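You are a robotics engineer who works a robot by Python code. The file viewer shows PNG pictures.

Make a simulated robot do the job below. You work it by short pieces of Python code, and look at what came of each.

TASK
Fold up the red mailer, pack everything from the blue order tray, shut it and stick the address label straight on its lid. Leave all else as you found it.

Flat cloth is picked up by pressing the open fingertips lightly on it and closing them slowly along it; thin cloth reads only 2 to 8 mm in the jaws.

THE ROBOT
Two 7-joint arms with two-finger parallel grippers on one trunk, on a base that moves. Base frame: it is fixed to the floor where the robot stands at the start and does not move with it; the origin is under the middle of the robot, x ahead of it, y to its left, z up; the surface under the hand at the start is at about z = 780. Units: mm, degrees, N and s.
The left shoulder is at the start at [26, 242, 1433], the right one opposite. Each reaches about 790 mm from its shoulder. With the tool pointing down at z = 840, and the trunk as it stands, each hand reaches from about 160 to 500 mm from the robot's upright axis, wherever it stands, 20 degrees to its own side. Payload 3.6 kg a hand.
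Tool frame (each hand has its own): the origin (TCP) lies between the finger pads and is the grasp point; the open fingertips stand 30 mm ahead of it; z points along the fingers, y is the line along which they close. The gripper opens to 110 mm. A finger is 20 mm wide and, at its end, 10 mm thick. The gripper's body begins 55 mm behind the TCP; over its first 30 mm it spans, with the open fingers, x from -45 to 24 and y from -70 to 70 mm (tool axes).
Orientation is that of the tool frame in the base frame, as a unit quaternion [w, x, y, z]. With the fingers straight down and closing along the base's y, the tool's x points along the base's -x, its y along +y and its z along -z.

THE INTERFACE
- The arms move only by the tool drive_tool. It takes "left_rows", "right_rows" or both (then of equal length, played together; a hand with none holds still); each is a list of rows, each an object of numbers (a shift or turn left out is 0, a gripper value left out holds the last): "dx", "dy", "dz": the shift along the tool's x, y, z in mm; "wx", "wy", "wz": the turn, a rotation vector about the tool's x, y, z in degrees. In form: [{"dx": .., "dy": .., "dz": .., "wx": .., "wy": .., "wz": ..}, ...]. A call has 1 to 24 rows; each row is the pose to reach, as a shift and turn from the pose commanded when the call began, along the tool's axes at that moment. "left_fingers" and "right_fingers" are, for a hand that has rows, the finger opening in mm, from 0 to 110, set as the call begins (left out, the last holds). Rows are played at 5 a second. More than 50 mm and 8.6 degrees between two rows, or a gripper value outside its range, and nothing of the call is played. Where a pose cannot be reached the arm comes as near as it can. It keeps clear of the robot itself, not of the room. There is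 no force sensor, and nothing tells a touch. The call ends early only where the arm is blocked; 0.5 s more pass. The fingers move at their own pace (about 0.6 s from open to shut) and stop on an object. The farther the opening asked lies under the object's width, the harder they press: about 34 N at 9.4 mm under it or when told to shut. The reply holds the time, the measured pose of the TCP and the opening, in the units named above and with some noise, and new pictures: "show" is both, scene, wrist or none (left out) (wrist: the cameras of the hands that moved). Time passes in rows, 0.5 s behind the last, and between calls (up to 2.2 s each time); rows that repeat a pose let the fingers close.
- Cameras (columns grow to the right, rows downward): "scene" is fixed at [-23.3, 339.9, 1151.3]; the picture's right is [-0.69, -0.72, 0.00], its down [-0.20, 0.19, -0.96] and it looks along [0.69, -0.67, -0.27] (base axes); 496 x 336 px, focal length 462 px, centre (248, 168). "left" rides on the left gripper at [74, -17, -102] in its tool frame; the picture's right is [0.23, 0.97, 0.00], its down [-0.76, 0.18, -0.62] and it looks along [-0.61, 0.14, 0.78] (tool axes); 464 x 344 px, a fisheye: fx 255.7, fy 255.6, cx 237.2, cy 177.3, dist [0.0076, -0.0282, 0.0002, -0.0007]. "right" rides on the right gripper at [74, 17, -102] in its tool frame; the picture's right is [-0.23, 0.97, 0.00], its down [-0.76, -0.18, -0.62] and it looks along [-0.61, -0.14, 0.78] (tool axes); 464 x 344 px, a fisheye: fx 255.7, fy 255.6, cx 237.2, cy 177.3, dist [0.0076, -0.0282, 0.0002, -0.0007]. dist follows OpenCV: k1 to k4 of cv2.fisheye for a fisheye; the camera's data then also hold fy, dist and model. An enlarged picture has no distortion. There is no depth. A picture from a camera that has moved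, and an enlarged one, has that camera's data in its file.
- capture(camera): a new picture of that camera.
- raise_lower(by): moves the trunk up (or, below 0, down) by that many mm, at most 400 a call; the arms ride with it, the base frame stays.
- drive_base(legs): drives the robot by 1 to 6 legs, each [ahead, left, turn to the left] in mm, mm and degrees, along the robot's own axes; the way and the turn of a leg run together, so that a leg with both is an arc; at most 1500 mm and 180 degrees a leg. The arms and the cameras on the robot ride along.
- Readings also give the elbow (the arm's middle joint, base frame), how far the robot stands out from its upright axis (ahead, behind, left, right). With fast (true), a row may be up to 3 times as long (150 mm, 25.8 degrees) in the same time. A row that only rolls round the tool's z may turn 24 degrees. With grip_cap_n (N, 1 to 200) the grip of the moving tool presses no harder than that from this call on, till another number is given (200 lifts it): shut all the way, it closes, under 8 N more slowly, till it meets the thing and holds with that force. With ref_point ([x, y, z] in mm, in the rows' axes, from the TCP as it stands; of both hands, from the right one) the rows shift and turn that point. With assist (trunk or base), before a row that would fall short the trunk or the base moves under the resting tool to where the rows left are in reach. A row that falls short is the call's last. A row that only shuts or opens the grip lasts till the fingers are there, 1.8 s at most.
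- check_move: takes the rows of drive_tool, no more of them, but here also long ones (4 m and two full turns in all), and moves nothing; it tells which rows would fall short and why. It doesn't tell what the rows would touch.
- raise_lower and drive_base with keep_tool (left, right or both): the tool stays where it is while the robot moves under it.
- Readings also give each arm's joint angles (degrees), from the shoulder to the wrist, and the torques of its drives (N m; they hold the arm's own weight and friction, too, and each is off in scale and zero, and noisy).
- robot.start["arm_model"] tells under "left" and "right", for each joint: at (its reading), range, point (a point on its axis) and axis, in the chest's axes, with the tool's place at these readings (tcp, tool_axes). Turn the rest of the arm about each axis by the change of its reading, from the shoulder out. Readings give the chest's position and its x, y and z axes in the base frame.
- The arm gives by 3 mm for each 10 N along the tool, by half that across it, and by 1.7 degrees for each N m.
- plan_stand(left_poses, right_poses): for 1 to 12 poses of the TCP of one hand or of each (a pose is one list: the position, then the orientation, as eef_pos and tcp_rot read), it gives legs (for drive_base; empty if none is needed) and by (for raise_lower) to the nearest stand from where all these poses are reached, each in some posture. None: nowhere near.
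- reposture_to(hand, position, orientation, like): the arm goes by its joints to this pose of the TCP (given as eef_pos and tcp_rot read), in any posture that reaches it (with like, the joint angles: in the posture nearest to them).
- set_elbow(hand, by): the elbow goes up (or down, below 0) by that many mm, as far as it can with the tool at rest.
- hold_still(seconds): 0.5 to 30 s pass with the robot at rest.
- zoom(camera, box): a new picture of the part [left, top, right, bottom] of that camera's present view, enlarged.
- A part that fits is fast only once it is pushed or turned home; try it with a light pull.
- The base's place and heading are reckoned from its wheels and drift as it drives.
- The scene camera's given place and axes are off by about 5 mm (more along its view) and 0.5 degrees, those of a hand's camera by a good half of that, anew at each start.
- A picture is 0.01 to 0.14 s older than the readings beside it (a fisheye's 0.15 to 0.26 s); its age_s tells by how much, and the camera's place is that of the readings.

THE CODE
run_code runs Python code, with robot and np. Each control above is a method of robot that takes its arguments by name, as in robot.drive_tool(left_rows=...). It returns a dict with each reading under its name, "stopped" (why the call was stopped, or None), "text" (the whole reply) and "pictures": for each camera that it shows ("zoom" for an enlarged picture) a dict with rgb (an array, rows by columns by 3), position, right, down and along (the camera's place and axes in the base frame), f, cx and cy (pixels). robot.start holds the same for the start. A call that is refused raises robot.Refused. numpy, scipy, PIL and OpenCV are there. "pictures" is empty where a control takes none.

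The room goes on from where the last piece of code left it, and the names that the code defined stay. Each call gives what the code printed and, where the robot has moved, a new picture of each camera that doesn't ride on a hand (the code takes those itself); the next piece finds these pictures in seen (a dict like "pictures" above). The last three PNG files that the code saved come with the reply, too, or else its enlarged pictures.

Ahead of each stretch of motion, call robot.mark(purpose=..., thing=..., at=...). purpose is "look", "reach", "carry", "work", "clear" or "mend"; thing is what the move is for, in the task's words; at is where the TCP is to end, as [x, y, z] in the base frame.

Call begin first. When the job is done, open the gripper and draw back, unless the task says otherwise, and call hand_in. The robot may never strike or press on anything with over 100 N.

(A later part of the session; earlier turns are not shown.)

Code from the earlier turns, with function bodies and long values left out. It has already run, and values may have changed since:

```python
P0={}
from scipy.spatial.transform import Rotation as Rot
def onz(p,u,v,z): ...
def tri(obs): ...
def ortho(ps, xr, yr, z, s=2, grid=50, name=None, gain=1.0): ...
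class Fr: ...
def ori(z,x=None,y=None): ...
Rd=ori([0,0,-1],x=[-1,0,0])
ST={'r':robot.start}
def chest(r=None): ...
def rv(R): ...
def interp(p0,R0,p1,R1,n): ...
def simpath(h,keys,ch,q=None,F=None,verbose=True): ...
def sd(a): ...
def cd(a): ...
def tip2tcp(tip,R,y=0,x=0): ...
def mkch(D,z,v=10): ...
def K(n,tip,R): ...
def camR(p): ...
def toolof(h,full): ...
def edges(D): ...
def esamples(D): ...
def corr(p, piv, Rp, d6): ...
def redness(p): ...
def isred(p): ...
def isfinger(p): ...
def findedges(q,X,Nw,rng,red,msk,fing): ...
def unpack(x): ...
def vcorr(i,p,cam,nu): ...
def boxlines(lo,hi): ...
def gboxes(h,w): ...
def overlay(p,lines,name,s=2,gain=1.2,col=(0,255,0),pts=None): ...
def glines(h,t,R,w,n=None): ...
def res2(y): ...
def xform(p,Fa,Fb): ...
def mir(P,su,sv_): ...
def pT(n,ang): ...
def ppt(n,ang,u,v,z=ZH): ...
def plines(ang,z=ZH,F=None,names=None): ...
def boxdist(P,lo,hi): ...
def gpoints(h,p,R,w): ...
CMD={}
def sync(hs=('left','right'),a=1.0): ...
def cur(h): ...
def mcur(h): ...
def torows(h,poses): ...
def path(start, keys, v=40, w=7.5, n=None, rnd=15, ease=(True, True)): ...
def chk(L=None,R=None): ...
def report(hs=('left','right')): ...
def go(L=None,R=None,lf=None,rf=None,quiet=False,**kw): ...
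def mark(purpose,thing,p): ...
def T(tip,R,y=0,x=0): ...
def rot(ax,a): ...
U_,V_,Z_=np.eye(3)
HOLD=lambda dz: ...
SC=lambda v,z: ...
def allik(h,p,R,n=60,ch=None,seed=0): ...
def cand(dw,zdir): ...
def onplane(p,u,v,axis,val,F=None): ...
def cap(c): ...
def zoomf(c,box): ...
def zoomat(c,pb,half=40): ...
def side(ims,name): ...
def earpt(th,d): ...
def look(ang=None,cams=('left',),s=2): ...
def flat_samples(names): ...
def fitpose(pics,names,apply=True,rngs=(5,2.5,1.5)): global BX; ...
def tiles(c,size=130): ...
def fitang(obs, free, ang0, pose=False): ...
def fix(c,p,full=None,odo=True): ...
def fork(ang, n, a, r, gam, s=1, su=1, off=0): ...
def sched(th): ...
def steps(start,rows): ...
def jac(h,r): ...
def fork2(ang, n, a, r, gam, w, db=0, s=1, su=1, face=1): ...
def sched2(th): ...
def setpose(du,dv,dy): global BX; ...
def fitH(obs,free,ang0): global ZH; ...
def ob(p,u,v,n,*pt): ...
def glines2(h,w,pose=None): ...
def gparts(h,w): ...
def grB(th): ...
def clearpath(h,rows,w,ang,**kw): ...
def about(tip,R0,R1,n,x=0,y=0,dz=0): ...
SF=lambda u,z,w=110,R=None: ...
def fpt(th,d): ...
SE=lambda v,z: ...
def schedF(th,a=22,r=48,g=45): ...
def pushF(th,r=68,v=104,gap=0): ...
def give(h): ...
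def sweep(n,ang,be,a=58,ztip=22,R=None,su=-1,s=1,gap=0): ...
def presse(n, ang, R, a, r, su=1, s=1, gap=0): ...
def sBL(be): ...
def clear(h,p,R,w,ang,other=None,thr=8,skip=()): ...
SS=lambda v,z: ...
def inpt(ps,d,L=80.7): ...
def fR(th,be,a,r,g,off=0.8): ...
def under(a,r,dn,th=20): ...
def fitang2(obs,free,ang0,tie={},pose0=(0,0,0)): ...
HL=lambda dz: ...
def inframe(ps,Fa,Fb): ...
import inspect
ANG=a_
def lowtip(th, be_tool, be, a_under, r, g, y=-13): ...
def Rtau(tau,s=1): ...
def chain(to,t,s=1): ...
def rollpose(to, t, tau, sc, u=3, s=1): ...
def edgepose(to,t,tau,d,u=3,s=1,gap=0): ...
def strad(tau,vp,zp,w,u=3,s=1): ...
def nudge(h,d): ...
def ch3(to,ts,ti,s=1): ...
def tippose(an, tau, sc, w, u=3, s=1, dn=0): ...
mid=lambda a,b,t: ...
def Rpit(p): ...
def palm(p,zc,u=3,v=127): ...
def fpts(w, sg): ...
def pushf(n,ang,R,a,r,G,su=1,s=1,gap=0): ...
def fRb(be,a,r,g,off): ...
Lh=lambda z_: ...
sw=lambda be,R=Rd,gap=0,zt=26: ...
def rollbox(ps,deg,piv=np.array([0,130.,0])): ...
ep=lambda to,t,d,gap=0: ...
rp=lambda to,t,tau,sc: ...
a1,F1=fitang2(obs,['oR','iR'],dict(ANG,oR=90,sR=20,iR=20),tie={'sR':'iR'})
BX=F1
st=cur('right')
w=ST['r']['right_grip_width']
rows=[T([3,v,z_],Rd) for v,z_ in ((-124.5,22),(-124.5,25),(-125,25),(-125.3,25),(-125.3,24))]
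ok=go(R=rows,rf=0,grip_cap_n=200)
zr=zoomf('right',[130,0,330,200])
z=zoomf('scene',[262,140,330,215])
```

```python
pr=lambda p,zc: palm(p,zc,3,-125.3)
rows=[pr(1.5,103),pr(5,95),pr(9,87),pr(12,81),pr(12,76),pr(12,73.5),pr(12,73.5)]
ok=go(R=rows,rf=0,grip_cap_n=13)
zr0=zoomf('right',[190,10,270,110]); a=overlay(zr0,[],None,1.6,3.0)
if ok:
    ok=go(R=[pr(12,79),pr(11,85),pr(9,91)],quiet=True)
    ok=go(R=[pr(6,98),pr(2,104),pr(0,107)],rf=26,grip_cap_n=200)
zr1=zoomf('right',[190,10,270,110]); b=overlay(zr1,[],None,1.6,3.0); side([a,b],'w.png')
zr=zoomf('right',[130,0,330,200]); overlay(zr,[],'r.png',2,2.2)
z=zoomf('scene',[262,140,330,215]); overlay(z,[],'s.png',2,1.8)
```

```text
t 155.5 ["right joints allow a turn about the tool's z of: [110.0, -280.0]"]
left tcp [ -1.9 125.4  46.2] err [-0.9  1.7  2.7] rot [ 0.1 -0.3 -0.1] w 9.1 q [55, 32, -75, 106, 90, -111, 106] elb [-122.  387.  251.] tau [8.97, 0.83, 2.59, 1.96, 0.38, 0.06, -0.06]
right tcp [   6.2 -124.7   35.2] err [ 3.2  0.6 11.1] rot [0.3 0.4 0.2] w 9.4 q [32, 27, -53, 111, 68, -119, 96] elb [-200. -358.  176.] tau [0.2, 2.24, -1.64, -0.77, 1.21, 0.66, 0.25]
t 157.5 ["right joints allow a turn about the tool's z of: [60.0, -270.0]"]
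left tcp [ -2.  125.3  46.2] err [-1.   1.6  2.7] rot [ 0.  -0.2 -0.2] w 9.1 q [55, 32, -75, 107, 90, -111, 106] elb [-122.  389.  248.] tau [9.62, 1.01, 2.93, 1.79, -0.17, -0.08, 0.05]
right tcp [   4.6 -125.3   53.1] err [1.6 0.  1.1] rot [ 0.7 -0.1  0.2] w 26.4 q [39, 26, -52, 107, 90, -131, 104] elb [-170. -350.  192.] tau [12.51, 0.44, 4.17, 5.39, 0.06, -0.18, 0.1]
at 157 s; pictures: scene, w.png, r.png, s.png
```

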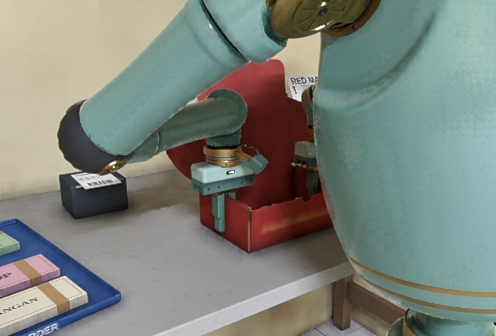

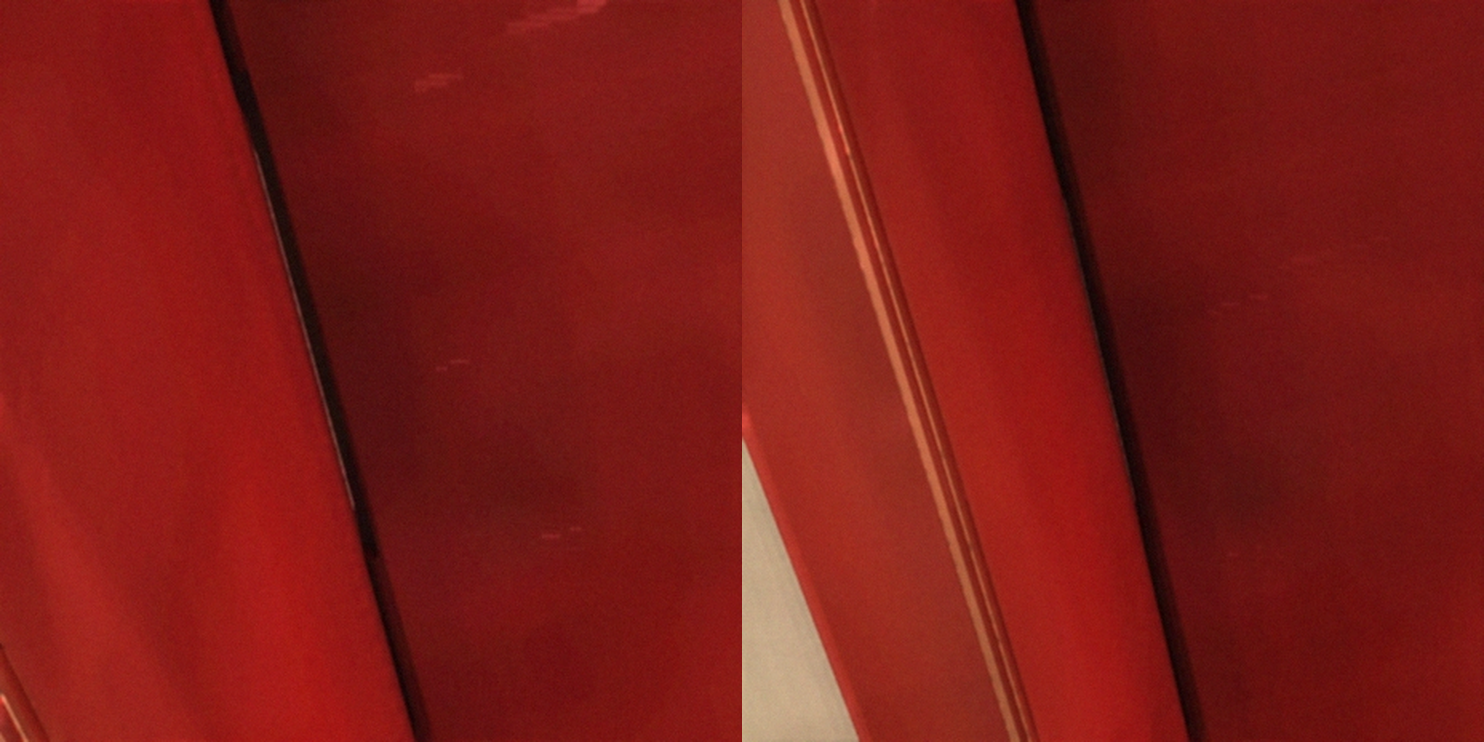

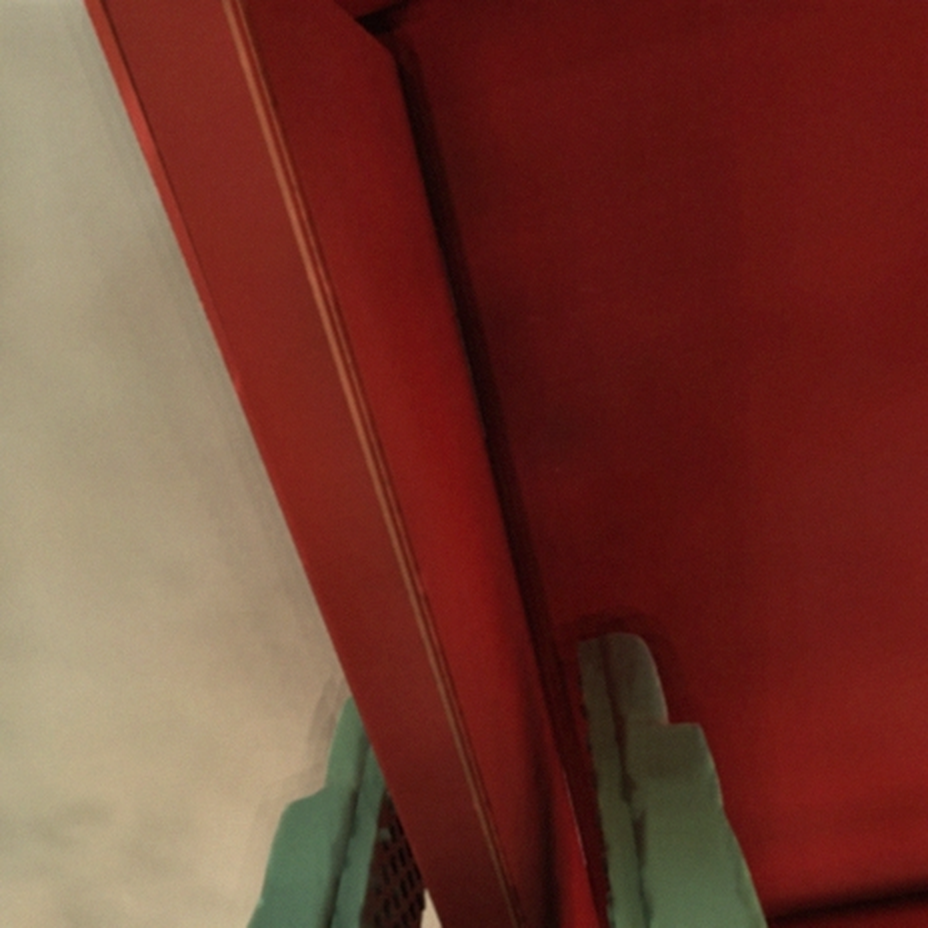

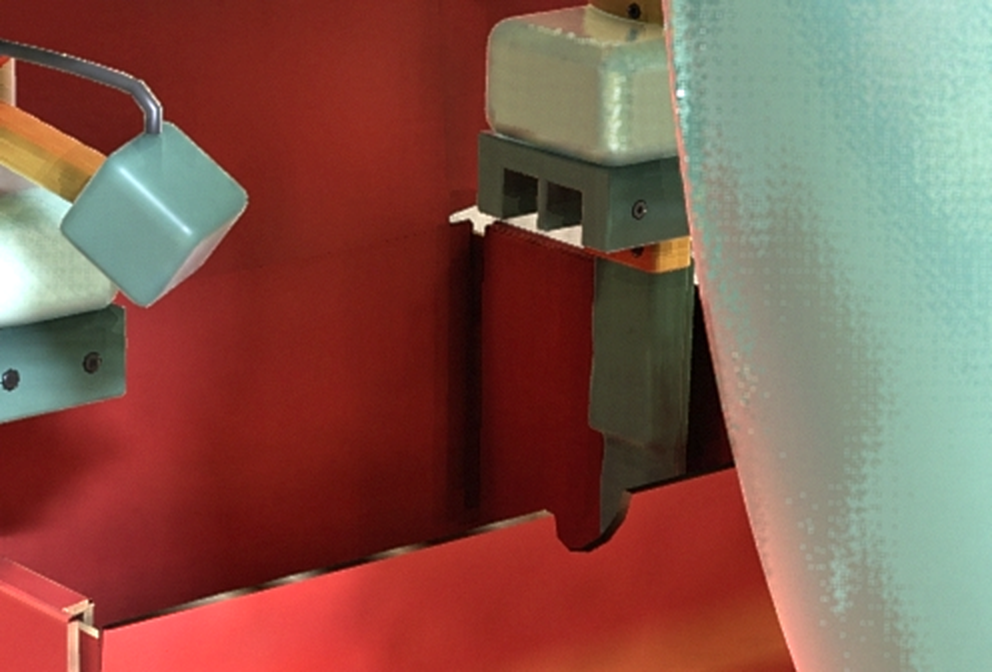

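```python
ANG.update(ch3(90,81,99,-1)); ANG.update(eFR=90,eBR=90)
z=zoomf('scene',[0,215,170,336]); overlay(z,[],'s.png',2,1.1)
zw=zoomf('left',[360,200,464,344]); overlay(zw,[],'w.png',2,1.0)
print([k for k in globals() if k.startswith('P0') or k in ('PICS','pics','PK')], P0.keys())
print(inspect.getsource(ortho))
```

```text
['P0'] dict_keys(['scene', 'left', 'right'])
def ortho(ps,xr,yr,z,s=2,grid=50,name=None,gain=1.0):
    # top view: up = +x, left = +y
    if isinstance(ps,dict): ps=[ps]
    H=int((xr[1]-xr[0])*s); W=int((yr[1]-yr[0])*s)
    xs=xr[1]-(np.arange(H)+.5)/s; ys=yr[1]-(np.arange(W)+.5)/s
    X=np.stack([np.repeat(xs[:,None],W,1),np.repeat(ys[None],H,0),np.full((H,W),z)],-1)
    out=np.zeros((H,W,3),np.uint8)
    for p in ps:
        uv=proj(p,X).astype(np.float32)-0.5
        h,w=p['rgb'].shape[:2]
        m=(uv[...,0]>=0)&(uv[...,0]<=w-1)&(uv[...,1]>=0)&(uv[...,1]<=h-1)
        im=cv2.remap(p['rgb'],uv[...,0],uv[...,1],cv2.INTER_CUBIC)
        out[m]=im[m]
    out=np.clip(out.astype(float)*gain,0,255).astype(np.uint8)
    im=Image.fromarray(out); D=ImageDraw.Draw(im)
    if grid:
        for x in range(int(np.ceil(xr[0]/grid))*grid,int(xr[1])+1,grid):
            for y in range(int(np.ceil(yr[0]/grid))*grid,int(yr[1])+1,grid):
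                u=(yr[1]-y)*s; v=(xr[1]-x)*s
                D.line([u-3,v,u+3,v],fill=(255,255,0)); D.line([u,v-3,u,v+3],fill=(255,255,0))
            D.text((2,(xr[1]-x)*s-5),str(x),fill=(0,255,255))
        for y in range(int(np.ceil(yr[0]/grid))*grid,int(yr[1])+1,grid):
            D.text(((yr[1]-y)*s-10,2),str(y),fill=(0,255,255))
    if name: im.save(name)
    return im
at 157 s; pictures: s.png, w.png
```

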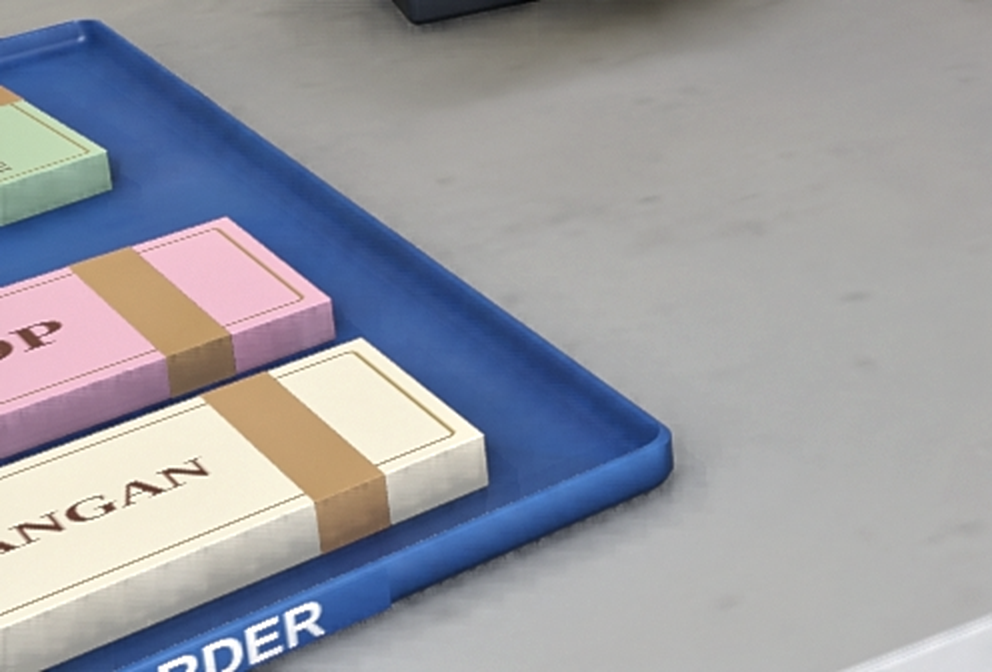

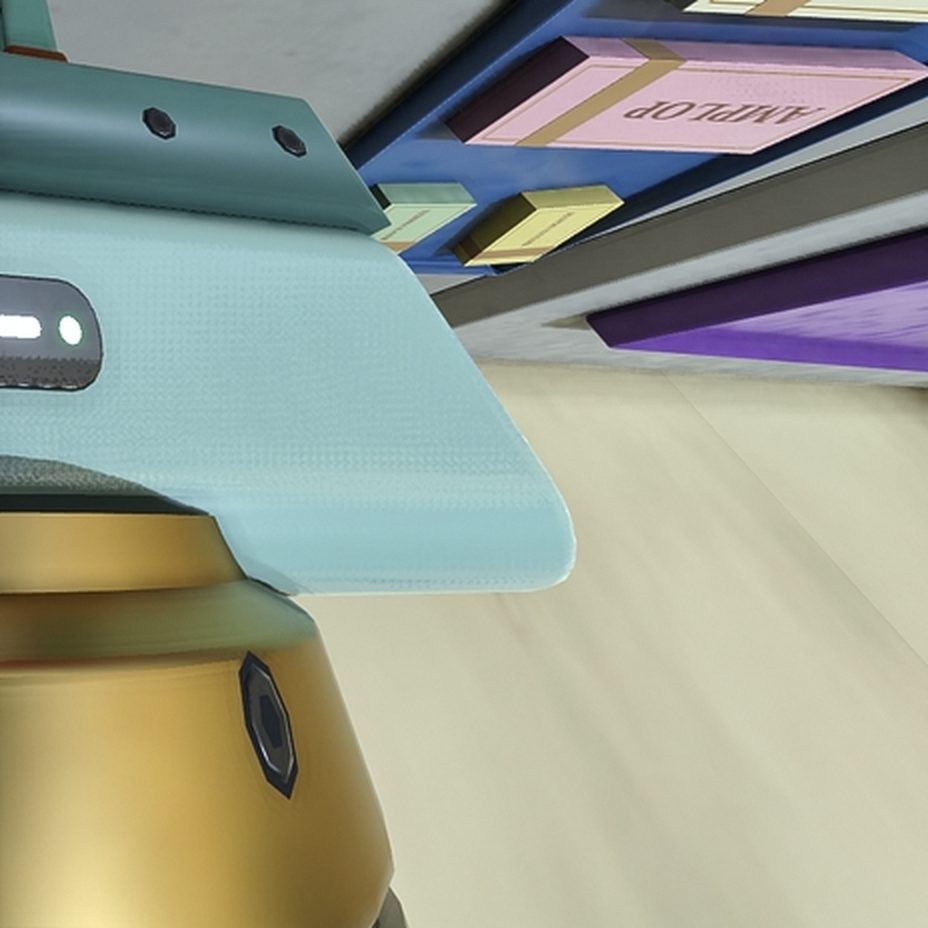

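```python
def t2(a,b,pa=z,pb=zw):
    X,e=tri([(pa,a[0]/2,a[1]/2),(pb,b[0]/2,b[1]/2)]); return X.round(1),np.round(e,1)
print('pink NR top',t2((330,298),(589,61))); print('pink FR top',t2((226,217),(463,143))); print('pink NR bot',t2((333,338),(565,37)))
print('green NR top',t2((107,151),(392,203))); print('green NR bot',t2((111,189),(378,185))); print('cream FR top',t2((361,338),(680,12)))
for nm,pts in (('cream',[(484,432),(361,338),(0,592),(0,470)]),('pink',[(330,298),(226,217),(0,418),(0,290)]),('green',[(107,151),(0,86),(0,186)])):
    for zz in (804,806): print(nm,zz,[onz(z,a/2,b/2,zz)[:2].round(1).tolist() for a,b in pts])
print('cream bottom',onz(z,488/2,486/2,784).round(1))
for nm,pts in (('pink',[(589,61),(463,143),(752,154),(927,75)]),('yellow',[(536,208),(463,265),(520,263),(625,202)]),('green',[(392,203),(477,203)])):
    for zz in (804,806): print(nm,zz,[onz(zw,a/2,b/2,zz)[:2].round(1).tolist() for a,b in pts])
```

```text
pink NR top (array([660.9,  98.5, 798.4]), array([0.6, 0.6]))
pink FR top (array([734.3,  99.8, 797.8]), array([0.2, 0.2]))
pink NR bot (array([659.4,  99.5, 786.2]), array([0.2, 0.2]))
green NR top (array([807.3, 109.8, 798.9]), array([0.4, 0.4]))
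green NR bot (array([808.2, 110.2, 786.1]), array([0.4, 0.4]))
cream FR top (array([628.3, 103.2, 799.9]), array([0.2, 0.2]))
cream 804 [[550.2, 104.2], [620.1, 106.1], [562.3, 215.1], [617.9, 198.4]]
cream 806 [[546.9, 105.6], [616.4, 107.5], [558.9, 215.9], [614.2, 199.2]]
pink 804 [[648.8, 102.7], [721.4, 104.0], [644.6, 190.3], [719.6, 167.8]]
pink 806 [[644.9, 104.1], [717.1, 105.4], [640.7, 191.2], [715.2, 168.8]]
green 804 [[796.2, 113.0], [876.5, 120.5], [792.7, 145.8]]
green 806 [[791.4, 114.3], [871.3, 121.8], [787.9, 146.9]]
cream bottom [557.6 101.6 784. ]
pink 804 [[655.7, 87.1], [723.8, 85.4], [722.4, 249.0], [653.3, 245.3]]
pink 806 [[653.5, 82.6], [720.5, 80.9], [719.2, 241.8], [651.1, 238.2]]
yellow 804 [[794.6, 192.1], [894.5, 225.0], [886.9, 265.0], [782.2, 239.4]]
yellow 806 [[790.2, 185.9], [888.4, 218.2], [881.0, 257.6], [778.0, 232.4]]
green 804 [[794.9, 96.8], [790.7, 149.4]]
green 806 [[790.5, 92.0], [786.4, 143.8]]
at 157 s; pictures: none, as the robot has not moved
```

```python
for nm,pts,zz in (('cream',[(484,432),(361,338),(0,592),(0,470)],799.5),('pink',[(330,298),(226,217),(0,418),(0,290)],798.3),('green',[(107,151),(0,86),(0,186)],798.7)):
    print(nm,zz,[onz(z,a/2,b/2,zz)[:2].round(1).tolist() for a,b in pts])
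for nm,pts in (('pink',[(589,61),(463,143),(752,154),(927,75)]),('yellow',[(536,208),(463,265),(520,263),(625,202)]),('green',[(392,203),(477,203)])):
    print(nm,[onz(zw,a/2,b/2,798.4)[:2].round(1).tolist() for a,b in pts])
print('yellow bottom',onz(zw,522/2,190/2,786).round(1),onz(zw,606/2,186/2,786).round(1))
ch=chest(); print(ch)
W0=Fr(0,0,0,0)
def wpose(p,R): return (BX.l(np.array(p,float)),BX.R.T@R)
def Rgrasp(yaw,tilt=0,cam=1):
    # pack's long axis at yaw (world); camera along +axis (cam=1) or -axis; wrist leans toward the camera side by tilt
    a=cam*np.array([cd(yaw),sd(yaw),0]); return ori(-Z_*cd(tilt)-a*sd(tilt),x=a*cd(tilt)-Z_*sd(tilt))
q0=np.array(ST['r']['left_joint angles'],float)
for nm,p,yaw,cam,tilts in (('cream',(595,186),90,1,(0,)),('pink',(697,183),90,1,(0,)),('green',(851,140),4,-1,(0,20,30,40)),('yellow',(855,243),17,-1,(0,20,30,40,45))):
    for t in tilts:
        R=Rgrasp(yaw,t,cam); tcp=np.array([p[0],p[1],790.])-R[:,2]*30
        c=robot.check_move(left_rows=torows('left',[T([0,125,150],Rd),wpose(tcp+[0,0,100],R),wpose(tcp,R)])); print(nm,t,c['text'][:330])
```

```text
cream 799.5 [[557.7, 101.1], [628.5, 103.0], [570.0, 213.4], [626.3, 196.5]]
pink 798.3 [[659.9, 98.7], [733.8, 100.0], [655.7, 187.8], [731.9, 164.9]]
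green 798.7 [[808.8, 109.5], [890.4, 117.1], [805.2, 142.7]]
pink [[661.9, 99.9], [733.0, 98.1], [731.6, 269.1], [659.3, 265.2]]
yellow [[807.0, 209.6], [911.4, 243.9], [903.4, 285.8], [794.0, 259.0]]
green [[807.3, 110.0], [803.0, 165.0]]
yellow bottom [808.5 214.  786. ] [798.5 265.4 786. ]
(array([ 222.8, -256.3, 1212.9]), array([[ 1. ,  0.2,  0.1],
       [-0.2,  1. , -0. ],
       [-0.1,  0. ,  1. ]]))
cream 0 every row is in reach
pink 0 every row is in reach
green 0 left hand would fall short: row 3 (row 3: the arm is stretched; short by 75.0 mm and 0.0 degrees; the last pose is in reach with the trunk moved by -150.0 mm; with assist the robot looks for a place from which the rows are in reach)
green 20 every row is in reach
green 30 every row is in reach
green 40 every row is in reach
yellow 0 left hand would fall short: row 2, 3 (row 2: the arm is stretched; short by 41.0 mm and 2.0 degrees; the last pose is in reach with the trunk moved by -250.0 mm; with assist the robot looks for a place from which the rows are in reach)
yellow 20 every row is in reach
yellow 30 every row is in reach
yellow 40 every row is in reach
yellow 45 every row is in reach
at 157 s; pictures: scene
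```

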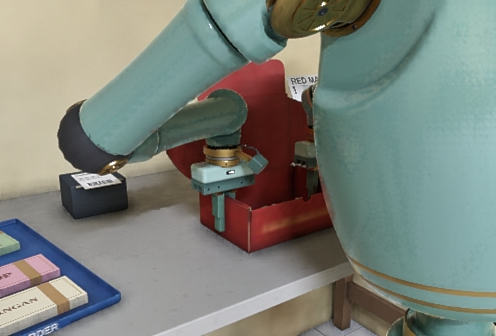

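```python
nudge('left',[0.3,1.2,0])
def Wp(x,y,ztip,R): return wpose(np.array([x,y,ztip])-R[:,2]*30,R)
Lst=cur('left'); Rst=cur('right')
Rc=Rgrasp(91,0,1)
hovc=Wp(592,184,850,Rc)
Lk=[T([-1,125,70],Rd),T([-8,150,112],rot(Z_,-8)@Rd),T([-35,330,125],rot(Z_,-48)@Rd),(hovc[0]+[0,-15,25],rot(Z_,4)@hovc[1]),hovc]
Lr=path(Lst,Lk,v=45,w=8,rnd=30)
Rr=path(Rst,[T([3,-125.3,75],Rd),T([3,-135,108],Rd),T([5,-200,130],Rd)],v=35,rnd=20)
print(len(Lr),len(Rr),steps(Lst,Lr))
clearpath('left',Lr,82,ANG,thr=8); clearpath('right',Rr,26,ANG,thr=6)
c=chk(Lr,Rr)
if 'every row' in c['text']:
    mark('reach','cream pack in the blue order tray',Wp(592,184,788,Rc)[0])
    ok=go(L=Lr,R=Rr,lf=82)
    zw=cap('left'); overlay(zw,[],'w.png',2,1.0)
    ortho(zw,(500,1000),(20,340),798.8,s=2,name='o.png')
```

```text
14 7 (np.float64(42.02030654569094), np.float64(7.549625538452233))
2 [   3. -128.  114.] {('f+', 'sR'): 5.6, ('f+', 'iR'): 5.6}
every row is in reach
t 160.8 ["left joints allow a turn about the tool's z of: [130.0, -210.0]", "right joints allow a turn about the tool's z of: [60.0, -300.0]"]
left tcp [-63.9 496.2  98.8] err [-3.4 -0.5 -0.2] rot [ 0.3 -0.5 -0.2] w 82.4 q [35, 91, -56, 109, 101, -74, -38] elb [-314.  560.  423.] tau [6.55, 10.62, 5.59, 0.74, -0.16, -0.02, -0.01]
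right tcp [   7.5 -201.1  160.9] err [ 2.5 -1.1  0.9] rot [0.3 0.  0.1] w 26.4 q [52, 42, -51, 119, 117, -140, 114] elb [-153. -430.  268.] tau [12.98, 3.13, 5.77, 3.12, -0.06, -0.11, 0.1]
at 161 s; pictures: scene, w.png, o.png
```

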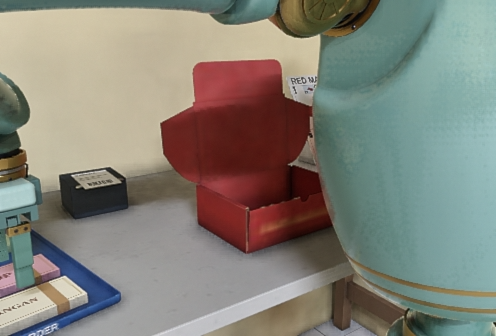

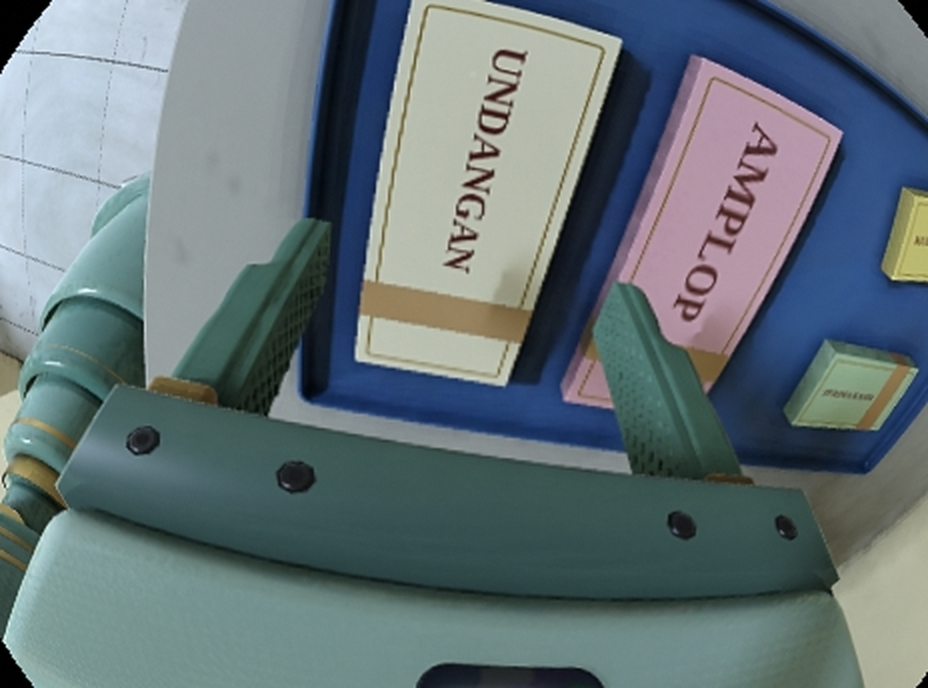

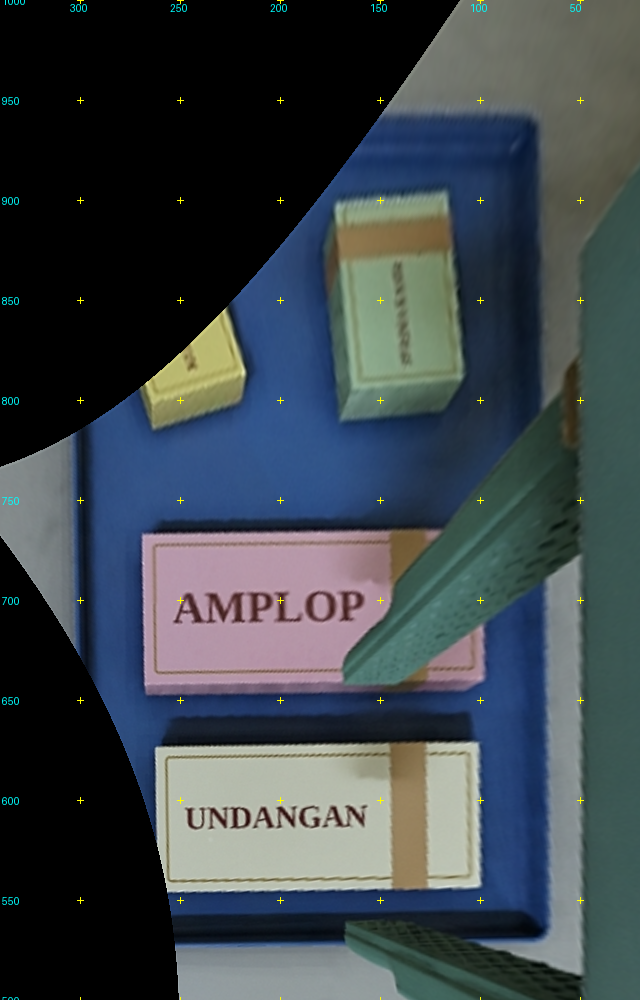

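```python
sync(('left',),1.0); p_,_R=CMD['left']; CMD['left']=(p_,Rc)
Rc=Rgrasp(90.7,0,1)
gc=Wp(592.3,181,789,Rc); st=cur('left')
rows=path(st,[Wp(592.3,181,812,Rc),gc],v=28,rnd=10); print(len(rows))
ok=go(L=rows,quiet=True); report(('left',))
if ok and abs(mcur('left')[0][2]-gc[0][2])<4:
    ok=go(L=[gc],lf=0,grip_cap_n=22)
zw=cap('left'); overlay(zw,[],'w.png',2,1.0)
```

```text
5
left tcp [-57.4 494.2  37.8] err [ 2.4  0.4 -0.2] rot [ 0.3  0.1 -0.2] w 82.4 q [32, 83, -58, 102, 94, -70, -40] elb [-297.  554.  384.] tau [6.81, 10.94, 5.52, 1.29, -0.16, 0.08, 0.05]
t 163.0 ["left joints allow a turn about the tool's z of: [130.0, -210.0]"]
left tcp [-57.5 494.2  37.3] err [ 2.3  0.5 -0.7] rot [ 0.3  0.1 -0.2] w 71.8 q [32, 83, -58, 102, 94, -70, -40] elb [-297.  554.  384.] tau [6.31, 10.5, 4.93, 0.73, 0.07, -0.12, 0.01]
right tcp [   7.6 -201.1  160.8] err [ 2.6 -1.1  0.8] rot [ 0.2  0.1 -0. ] w 26.4 q [52, 42, -51, 119, 117, -140, 114] elb [-153. -430.  268.] tau [12.88, 3.18, 5.66, 3.32, -0.01, -0.08, 0.12]
at 163 s; pictures: scene, w.png
```

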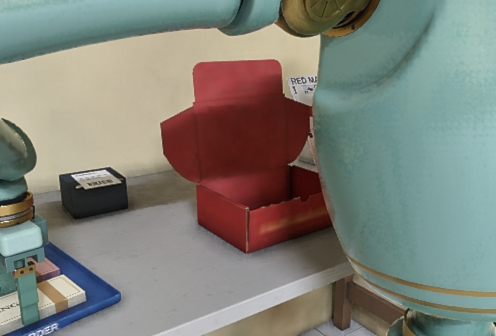

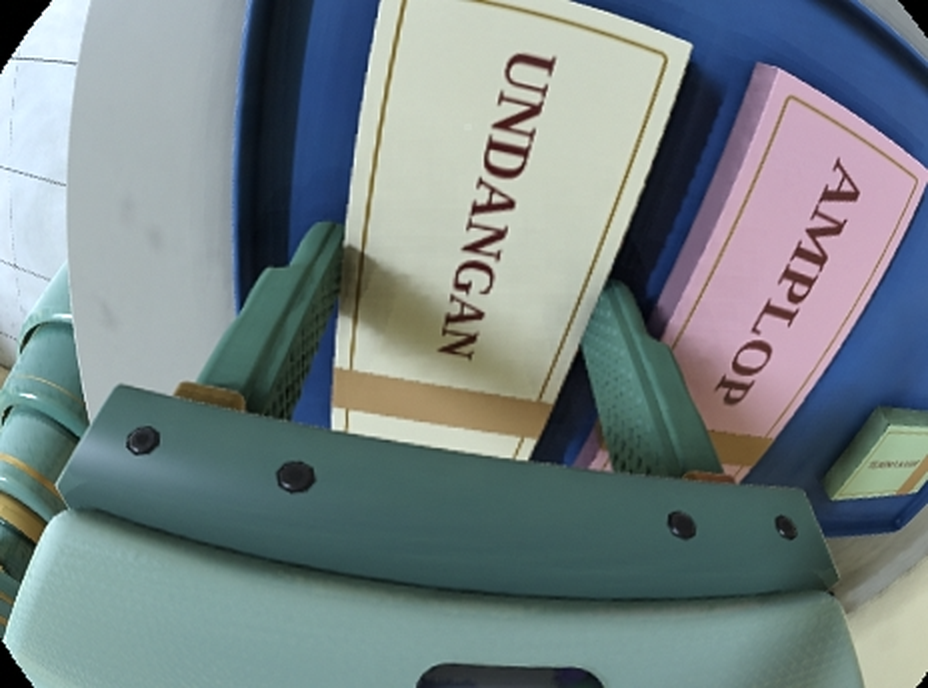

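```python
nudge('left',[2.6,0.4,0])
Rb=ori(-Z_,x=V_)
st=cur('left')
put=T([14,0,5.6],Rb)
keys=[(st[0]+[0,0,35],st[1]),T([-35,400,100],rot(Z_,5)@Rb),T([5,200,118],Rb),T([13,25,112],Rb),T([14,0,75],Rb),put]
rows=path(st,keys,v=42,w=7.5,rnd=34); print(len(rows),steps(st,rows))
def packclear(rows,hl,hw,below=3,top=12):
    for i,(p,R) in enumerate(rows):
        t=p+R@[0,0,30]
        if t[2]-below<93 and abs(abs(t[1])-125)<hl+9: print('pack near wall',i,t.round())
packclear(rows,81,36)
clearpath('left',rows[3:],72,ANG,other=('right',*cur('right'),26),thr=8,skip=('floor','table'))
print(clear('left',*put,86,ANG,thr=15,skip=('floor','table')))
c=chk(rows)
z=zoomf('scene',[150,50,330,262]); overlay(z,plines(ANG),'s.png',2.4,1.3)
```

```text
17 (np.float64(41.878167488972245), np.float64(1.672742477418929))
{('f+', 'B'): 13.5, ('m+', 'B'): 14.6, ('m+', 'lid'): 15.0}
every row is in reach
at 163 s; pictures: scene, s.png
```

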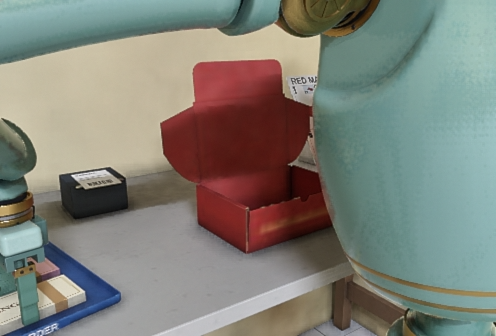

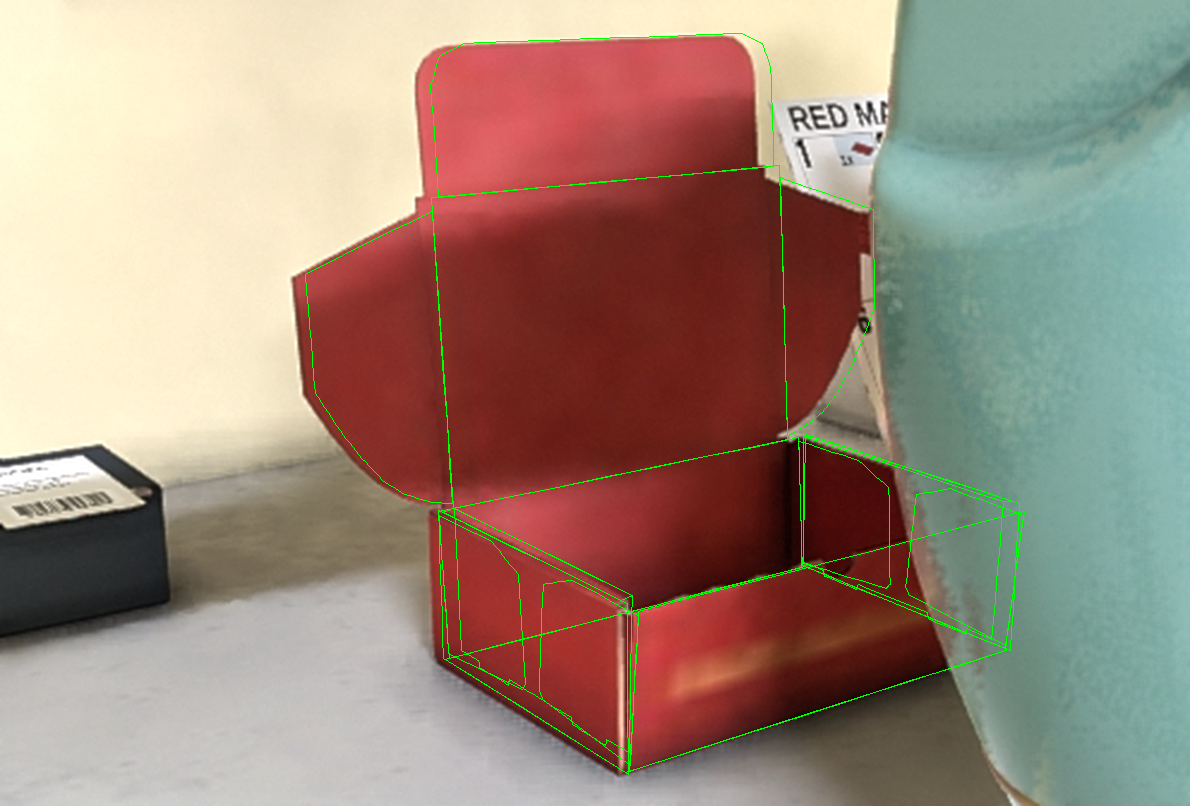

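```python
mark('carry','cream pack',put[0])
ok=go(L=rows)
zw=cap('left'); overlay(zw,plines(ANG),'w.png',2,1.4)
```

```text
t 166.8 ["left joints allow a turn about the tool's z of: [190.0, -150.0]"]
left tcp [14.3 -2.1 37.1] err [ 0.3 -2.1  1.5] rot [ 0.1 -0.2 -0.1] w 71.8 q [56, 9, -76, 87, 87, -114, 20] elb [-97. 265. 232.] tau [11.3, -1.44, 3.44, 2.97, -0.38, 0.09, -0.11]
right tcp [   7.6 -200.2  160.8] err [ 2.6 -0.2  0.8] rot [ 0.2  0.  -0. ] w 26.4 q [52, 42, -51, 119, 118, -140, 114] elb [-154. -429.  271.] tau [12.52, 2.79, 5.85, 2.89, -0.12, -0.06, 0.02]
at 167 s; pictures: scene, w.png
```

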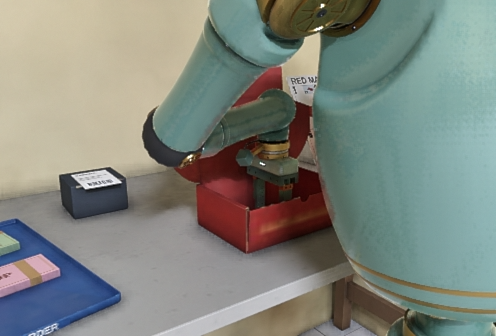

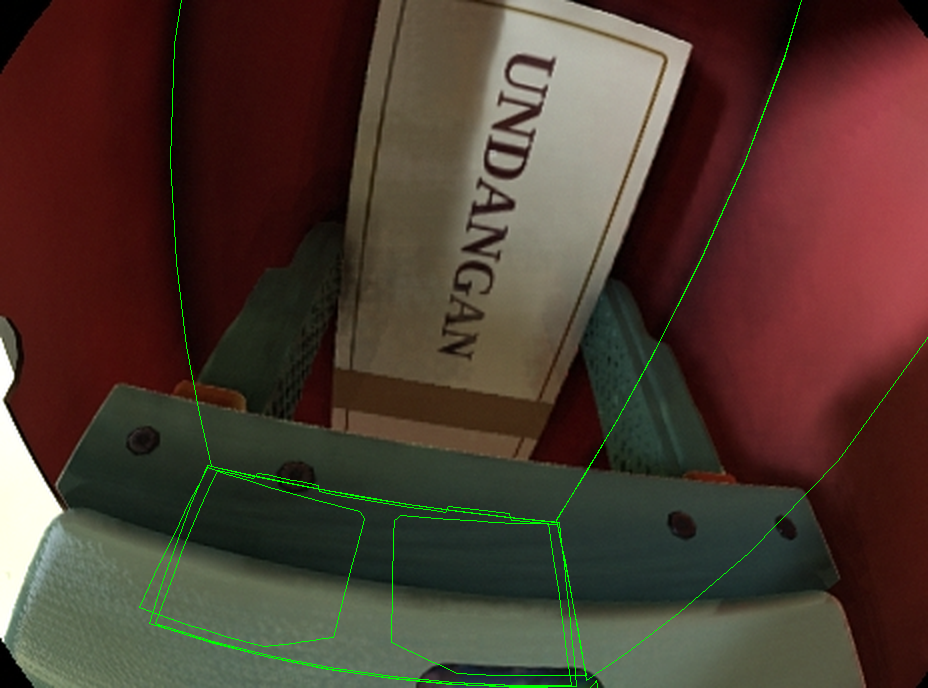

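```python
st=cur('left')
Rp_=Rgrasp(90.6,0,1); gp=Wp(696.8,183,789,Rp_)
keys=[T([14,0,70],Rb),T([13,30,110],Rb),T([15,210,116],Rb),(gp[0]+[-3,-45,70],Rp_if if False else gp[1]),(gp[0]+[0,0,32],gp[1]),gp]
rows=[st]+path(st,keys,v=44,w=7.5,rnd=34); print(len(rows),steps(st,rows))
clearpath('left',rows,86,ANG,other=('right',*cur('right'),26),thr=7,skip=('floor','table','packs','tray'))
c=chk(rows)
if 'every row' in c['text']:
    mark('reach','pink pack in the blue order tray',gp[0])
    ok=go(L=rows,lf=86,quiet=True); report(('left',))
    zw=cap('left'); ortho(zw,(600,1000),(20,340),798.5,s=2,name='o.png'); overlay(zw,[],'w.png',2,1.0)
```

```text
18 (np.float64(42.25763867271552), np.float64(1.5241799442039496))
every row is in reach
left tcp [ 42.2 509.6  39.3] err [-1.  -2.2  1.3] rot [ 0.3 -0.1 -0.2] w 85.3 q [40, 64, -48, 78, 97, -90, -46] elb [-234.  518.  312.] tau [10.57, 9.69, 5.72, 1.54, -0.04, -0.03, 0.0]
at 172 s; pictures: scene, o.png, w.png
```

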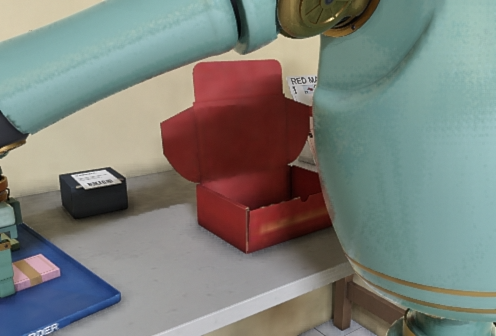

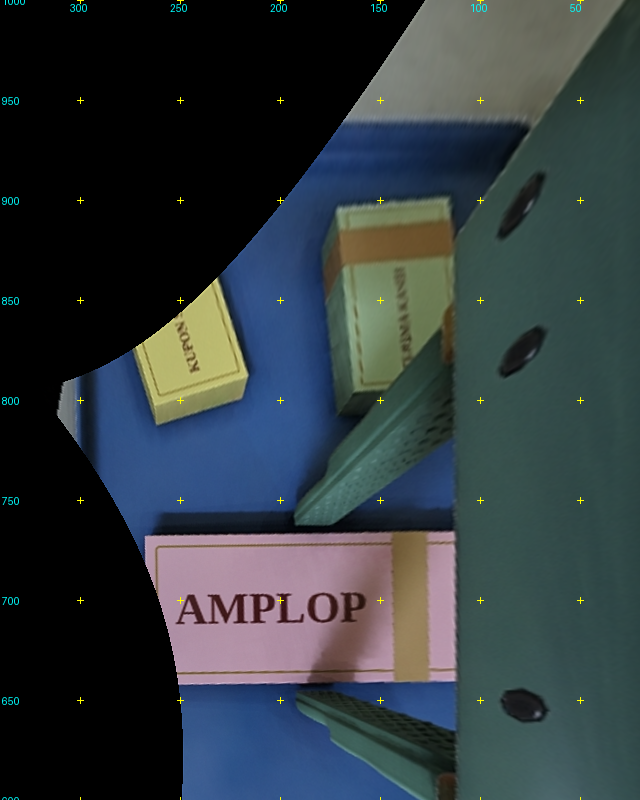

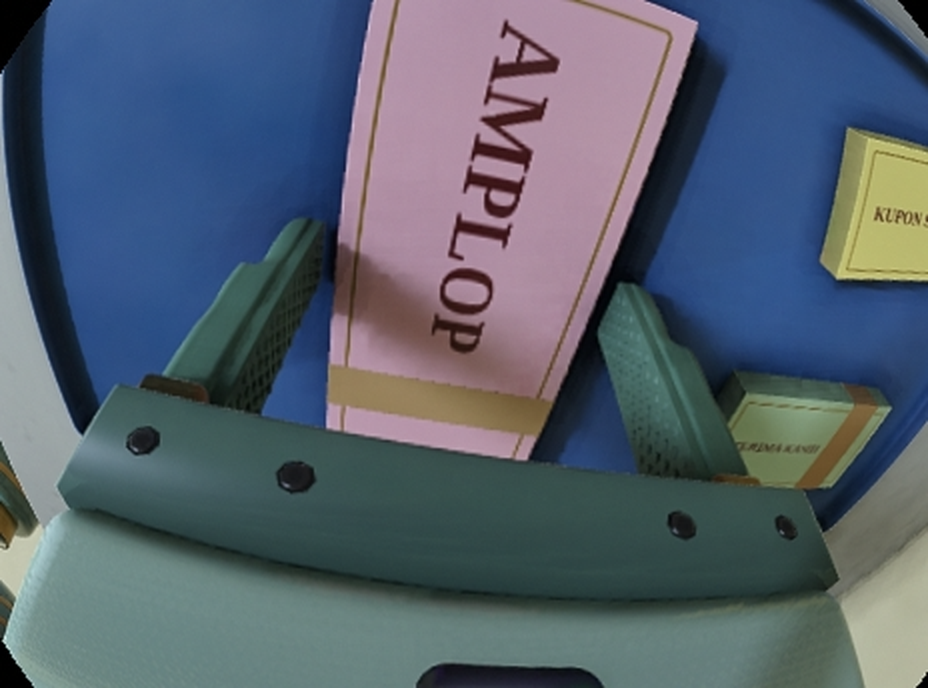

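```python
ok=go(L=[gp],lf=0,grip_cap_n=22,quiet=True); w=ST['r']['left_grip_width']; print(w)
if ok and 69<w<78:
    st=cur('left'); put=T([14,0,19.2],Rb)
    keys=[(st[0]+[0,0,35],st[1]),T([25,400,102],rot(Z_,5)@Rb),T([14,200,118],Rb),T([14,25,112],Rb),T([14,0,78],Rb),put]
    rows=path(st,keys,v=42,w=7.5,rnd=34); print(len(rows),steps(st,rows)); packclear(rows,85,37)
    mark('carry','pink pack',put[0])
    ok=go(L=rows)
    zw=cap('left'); overlay(zw,plines(ANG),'w.png',2,1.4)
```

```text
74.4
17 (np.float64(41.75992484881256), np.float64(1.4409891127952292))
t 176.3 ["left joints allow a turn about the tool's z of: [190.0, -150.0]"]
left tcp [13.7 -1.6 54.2] err [-0.3 -1.6  5. ] rot [ 0.2 -0.1 -0.1] w 74.4 q [57, 9, -74, 89, 89, -118, 22] elb [-93. 267. 237.] tau [8.37, -1.94, 1.93, 1.47, 0.09, 0.26, 0.03]
right tcp [   7.5 -199.4  161.1] err [2.5 0.6 1.1] rot [0.3 0.  0.2] w 26.4 q [52, 42, -51, 119, 117, -140, 114] elb [-151. -428.  269.] tau [12.45, 2.8, 5.83, 2.79, -0.11, -0.08, 0.04]
at 176 s; pictures: scene, w.png
```

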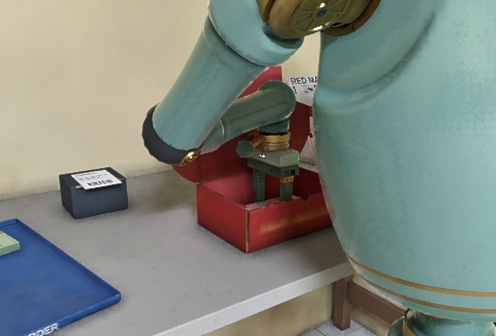

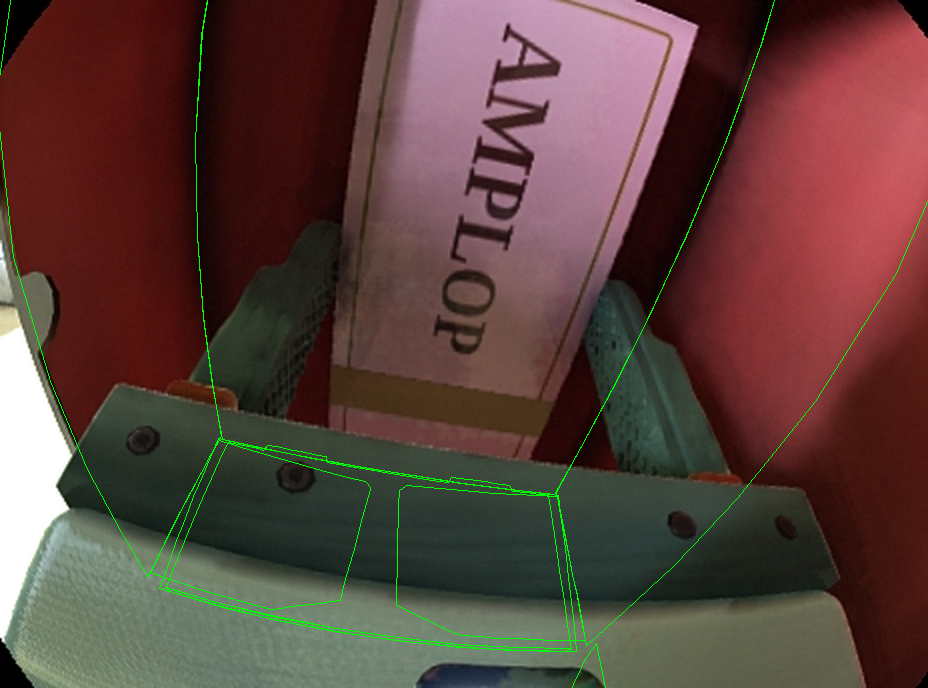

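```python
st=cur('left')
Rg=Rgrasp(4,22,-1); gg=Wp(855,140.3,790,Rg)
mid=lambda a,b,t: (a[0]+t*(b[0]-a[0]),a[1]@Rot.from_rotvec(t*rv(a[1].T@b[1])).as_matrix())
Rm=lambda t: mid((np.zeros(3),Rb),(np.zeros(3),gg[1]),t)[1]
keys=[T([14,0,75],Rb),T([10,35,112],Rm(0.04)),T([8,255,120],Rm(0.42)),T([120,420,105],Rm(0.82)),(gg[0]+[-12,-6,52],gg[1]),(gg[0]+[-4,0,24],gg[1]),gg]
rows=[(st[0]+[0,0,4],st[1])]+path((st[0]+[0,0,4],st[1]),keys,v=44,w=7.8,rnd=34); print(len(rows),steps(st,rows))
clearpath('left',rows,86,ANG,other=('right',*cur('right'),26),thr=9,skip=('floor','table','packs','tray'))
c=chk(rows)
if 'every row' in c['text']:
    mark('reach','green pack in the blue order tray',gg[0])
    ok=go(L=rows,lf=84,quiet=True); report(('left',))
    zw=cap('left'); ortho(zw,(700,1000),(20,340),798.5,s=2.5,name='o.png'); overlay(zw,[],'w.png',2,1.0)
```

```text
20 (np.float64(41.94023049172681), np.float64(7.434859222151183))
every row is in reach
left tcp [194.7 491.3  35.7] err [-0.4  0.  -1.1] rot [ 0.4 -0.1 -0.2] w 83.6 q [52, 46, -47, 56, 74, -68, 35] elb [-158.  457.  280.] tau [14.47, 6.77, 4.58, 2.85, -0.24, 0.36, -0.01]
at 181 s; pictures: scene, o.png, w.png
```

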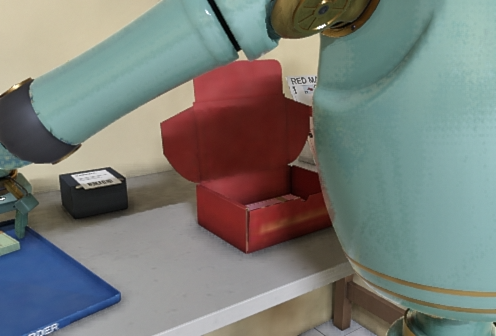

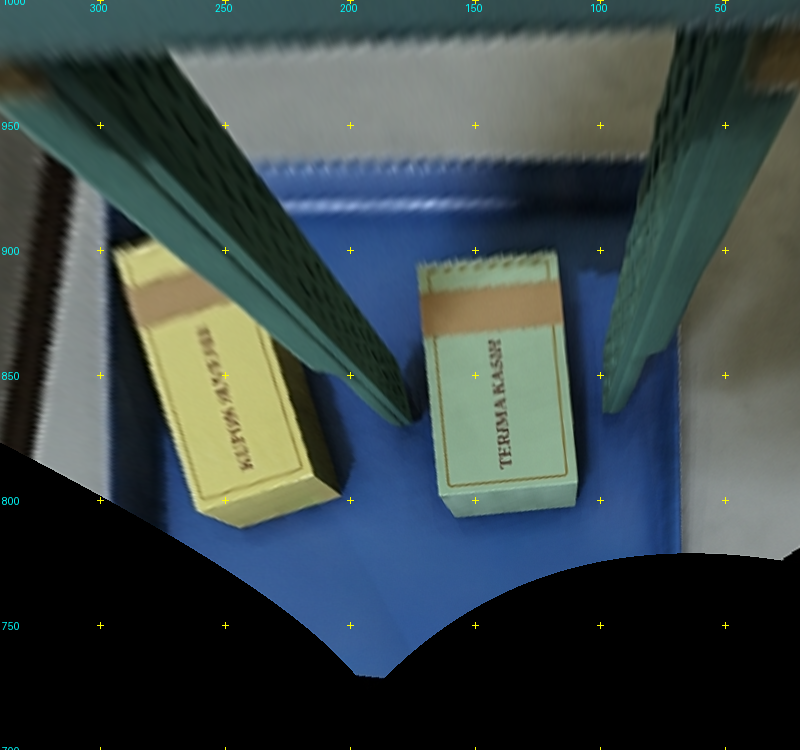

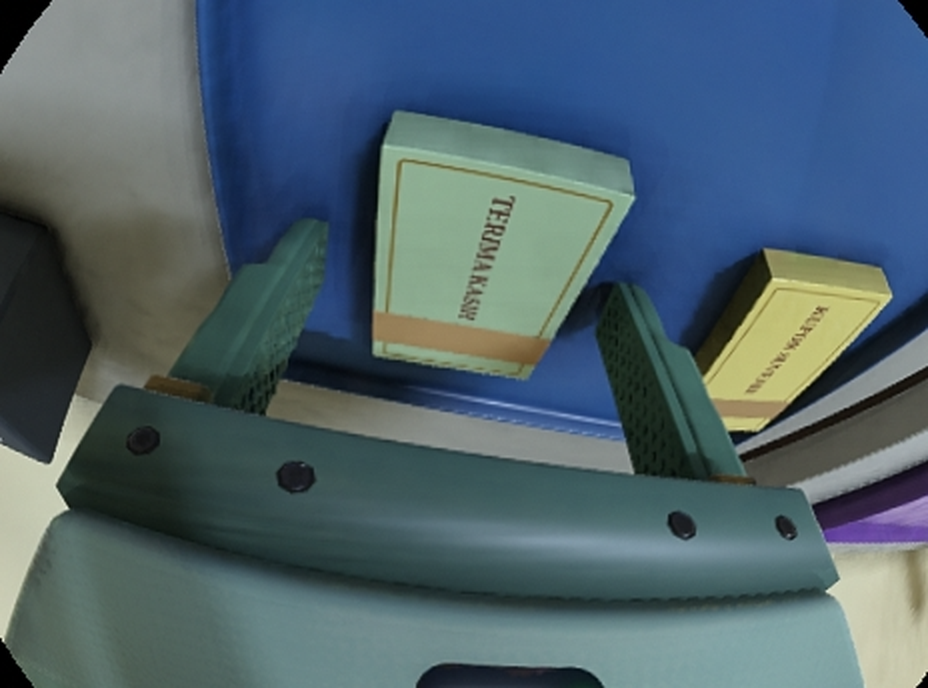

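```python
zy1=zw
ok=go(L=[gg],lf=0,grip_cap_n=20,quiet=True); w=ST['r']['left_grip_width']; print(w)
Rt=rot(V_,-22)@Rd
if ok and 50<w<60:
    st=cur('left'); put=T([17,-38,32.7+5],Rt)
    keys=[(st[0]+[-4,0,35],st[1]),T([120,410,105],mid((Z_,st[1]),(Z_,Rt),0.4)[1]),T([10,250,120],Rt),T([14,0,112],Rt),T([17,-38,85],Rt),put]
    rows=path(st,keys,v=42,w=7.5,rnd=34); print(len(rows),steps(st,rows)); packclear(rows,28,46,6)
    clearpath('left',rows,55,ANG,other=('right',*cur('right'),26),thr=9,skip=('floor','table','packs','tray'))
    c=chk(rows)
    if 'every row' in c['text']:
        mark('carry','green pack',put[0])
        ok=go(L=rows)
        zw=cap('left'); overlay(zw,plines(ANG),'w.png',2,1.4)
```

```text
55.4
19 (np.float64(40.610211563002196), np.float64(1.6208218036701754))
every row is in reach
t 186.3 ["left joints allow a turn about the tool's z of: [310.0, -70.0]"]
left tcp [  5.8 -38.4  64.8] err [ 0.  -0.4 -0.7] rot [ 0.3 -0.3 -0.3] w 55.4 q [53, 5, -81, 98, 65, -119, 123] elb [-109.  249.  219.] tau [12.21, -3.71, 4.9, 4.57, -0.47, -0.1, -0.05]
right tcp [   7.3 -199.7  160.9] err [2.3 0.3 0.9] rot [0.3 0.  0.2] w 26.4 q [52, 42, -51, 119, 118, -140, 114] elb [-151. -428.  269.] tau [12.25, 3.52, 5.96, 3.06, -0.04, -0.08, 0.03]
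at 186 s; pictures: scene, w.png
```

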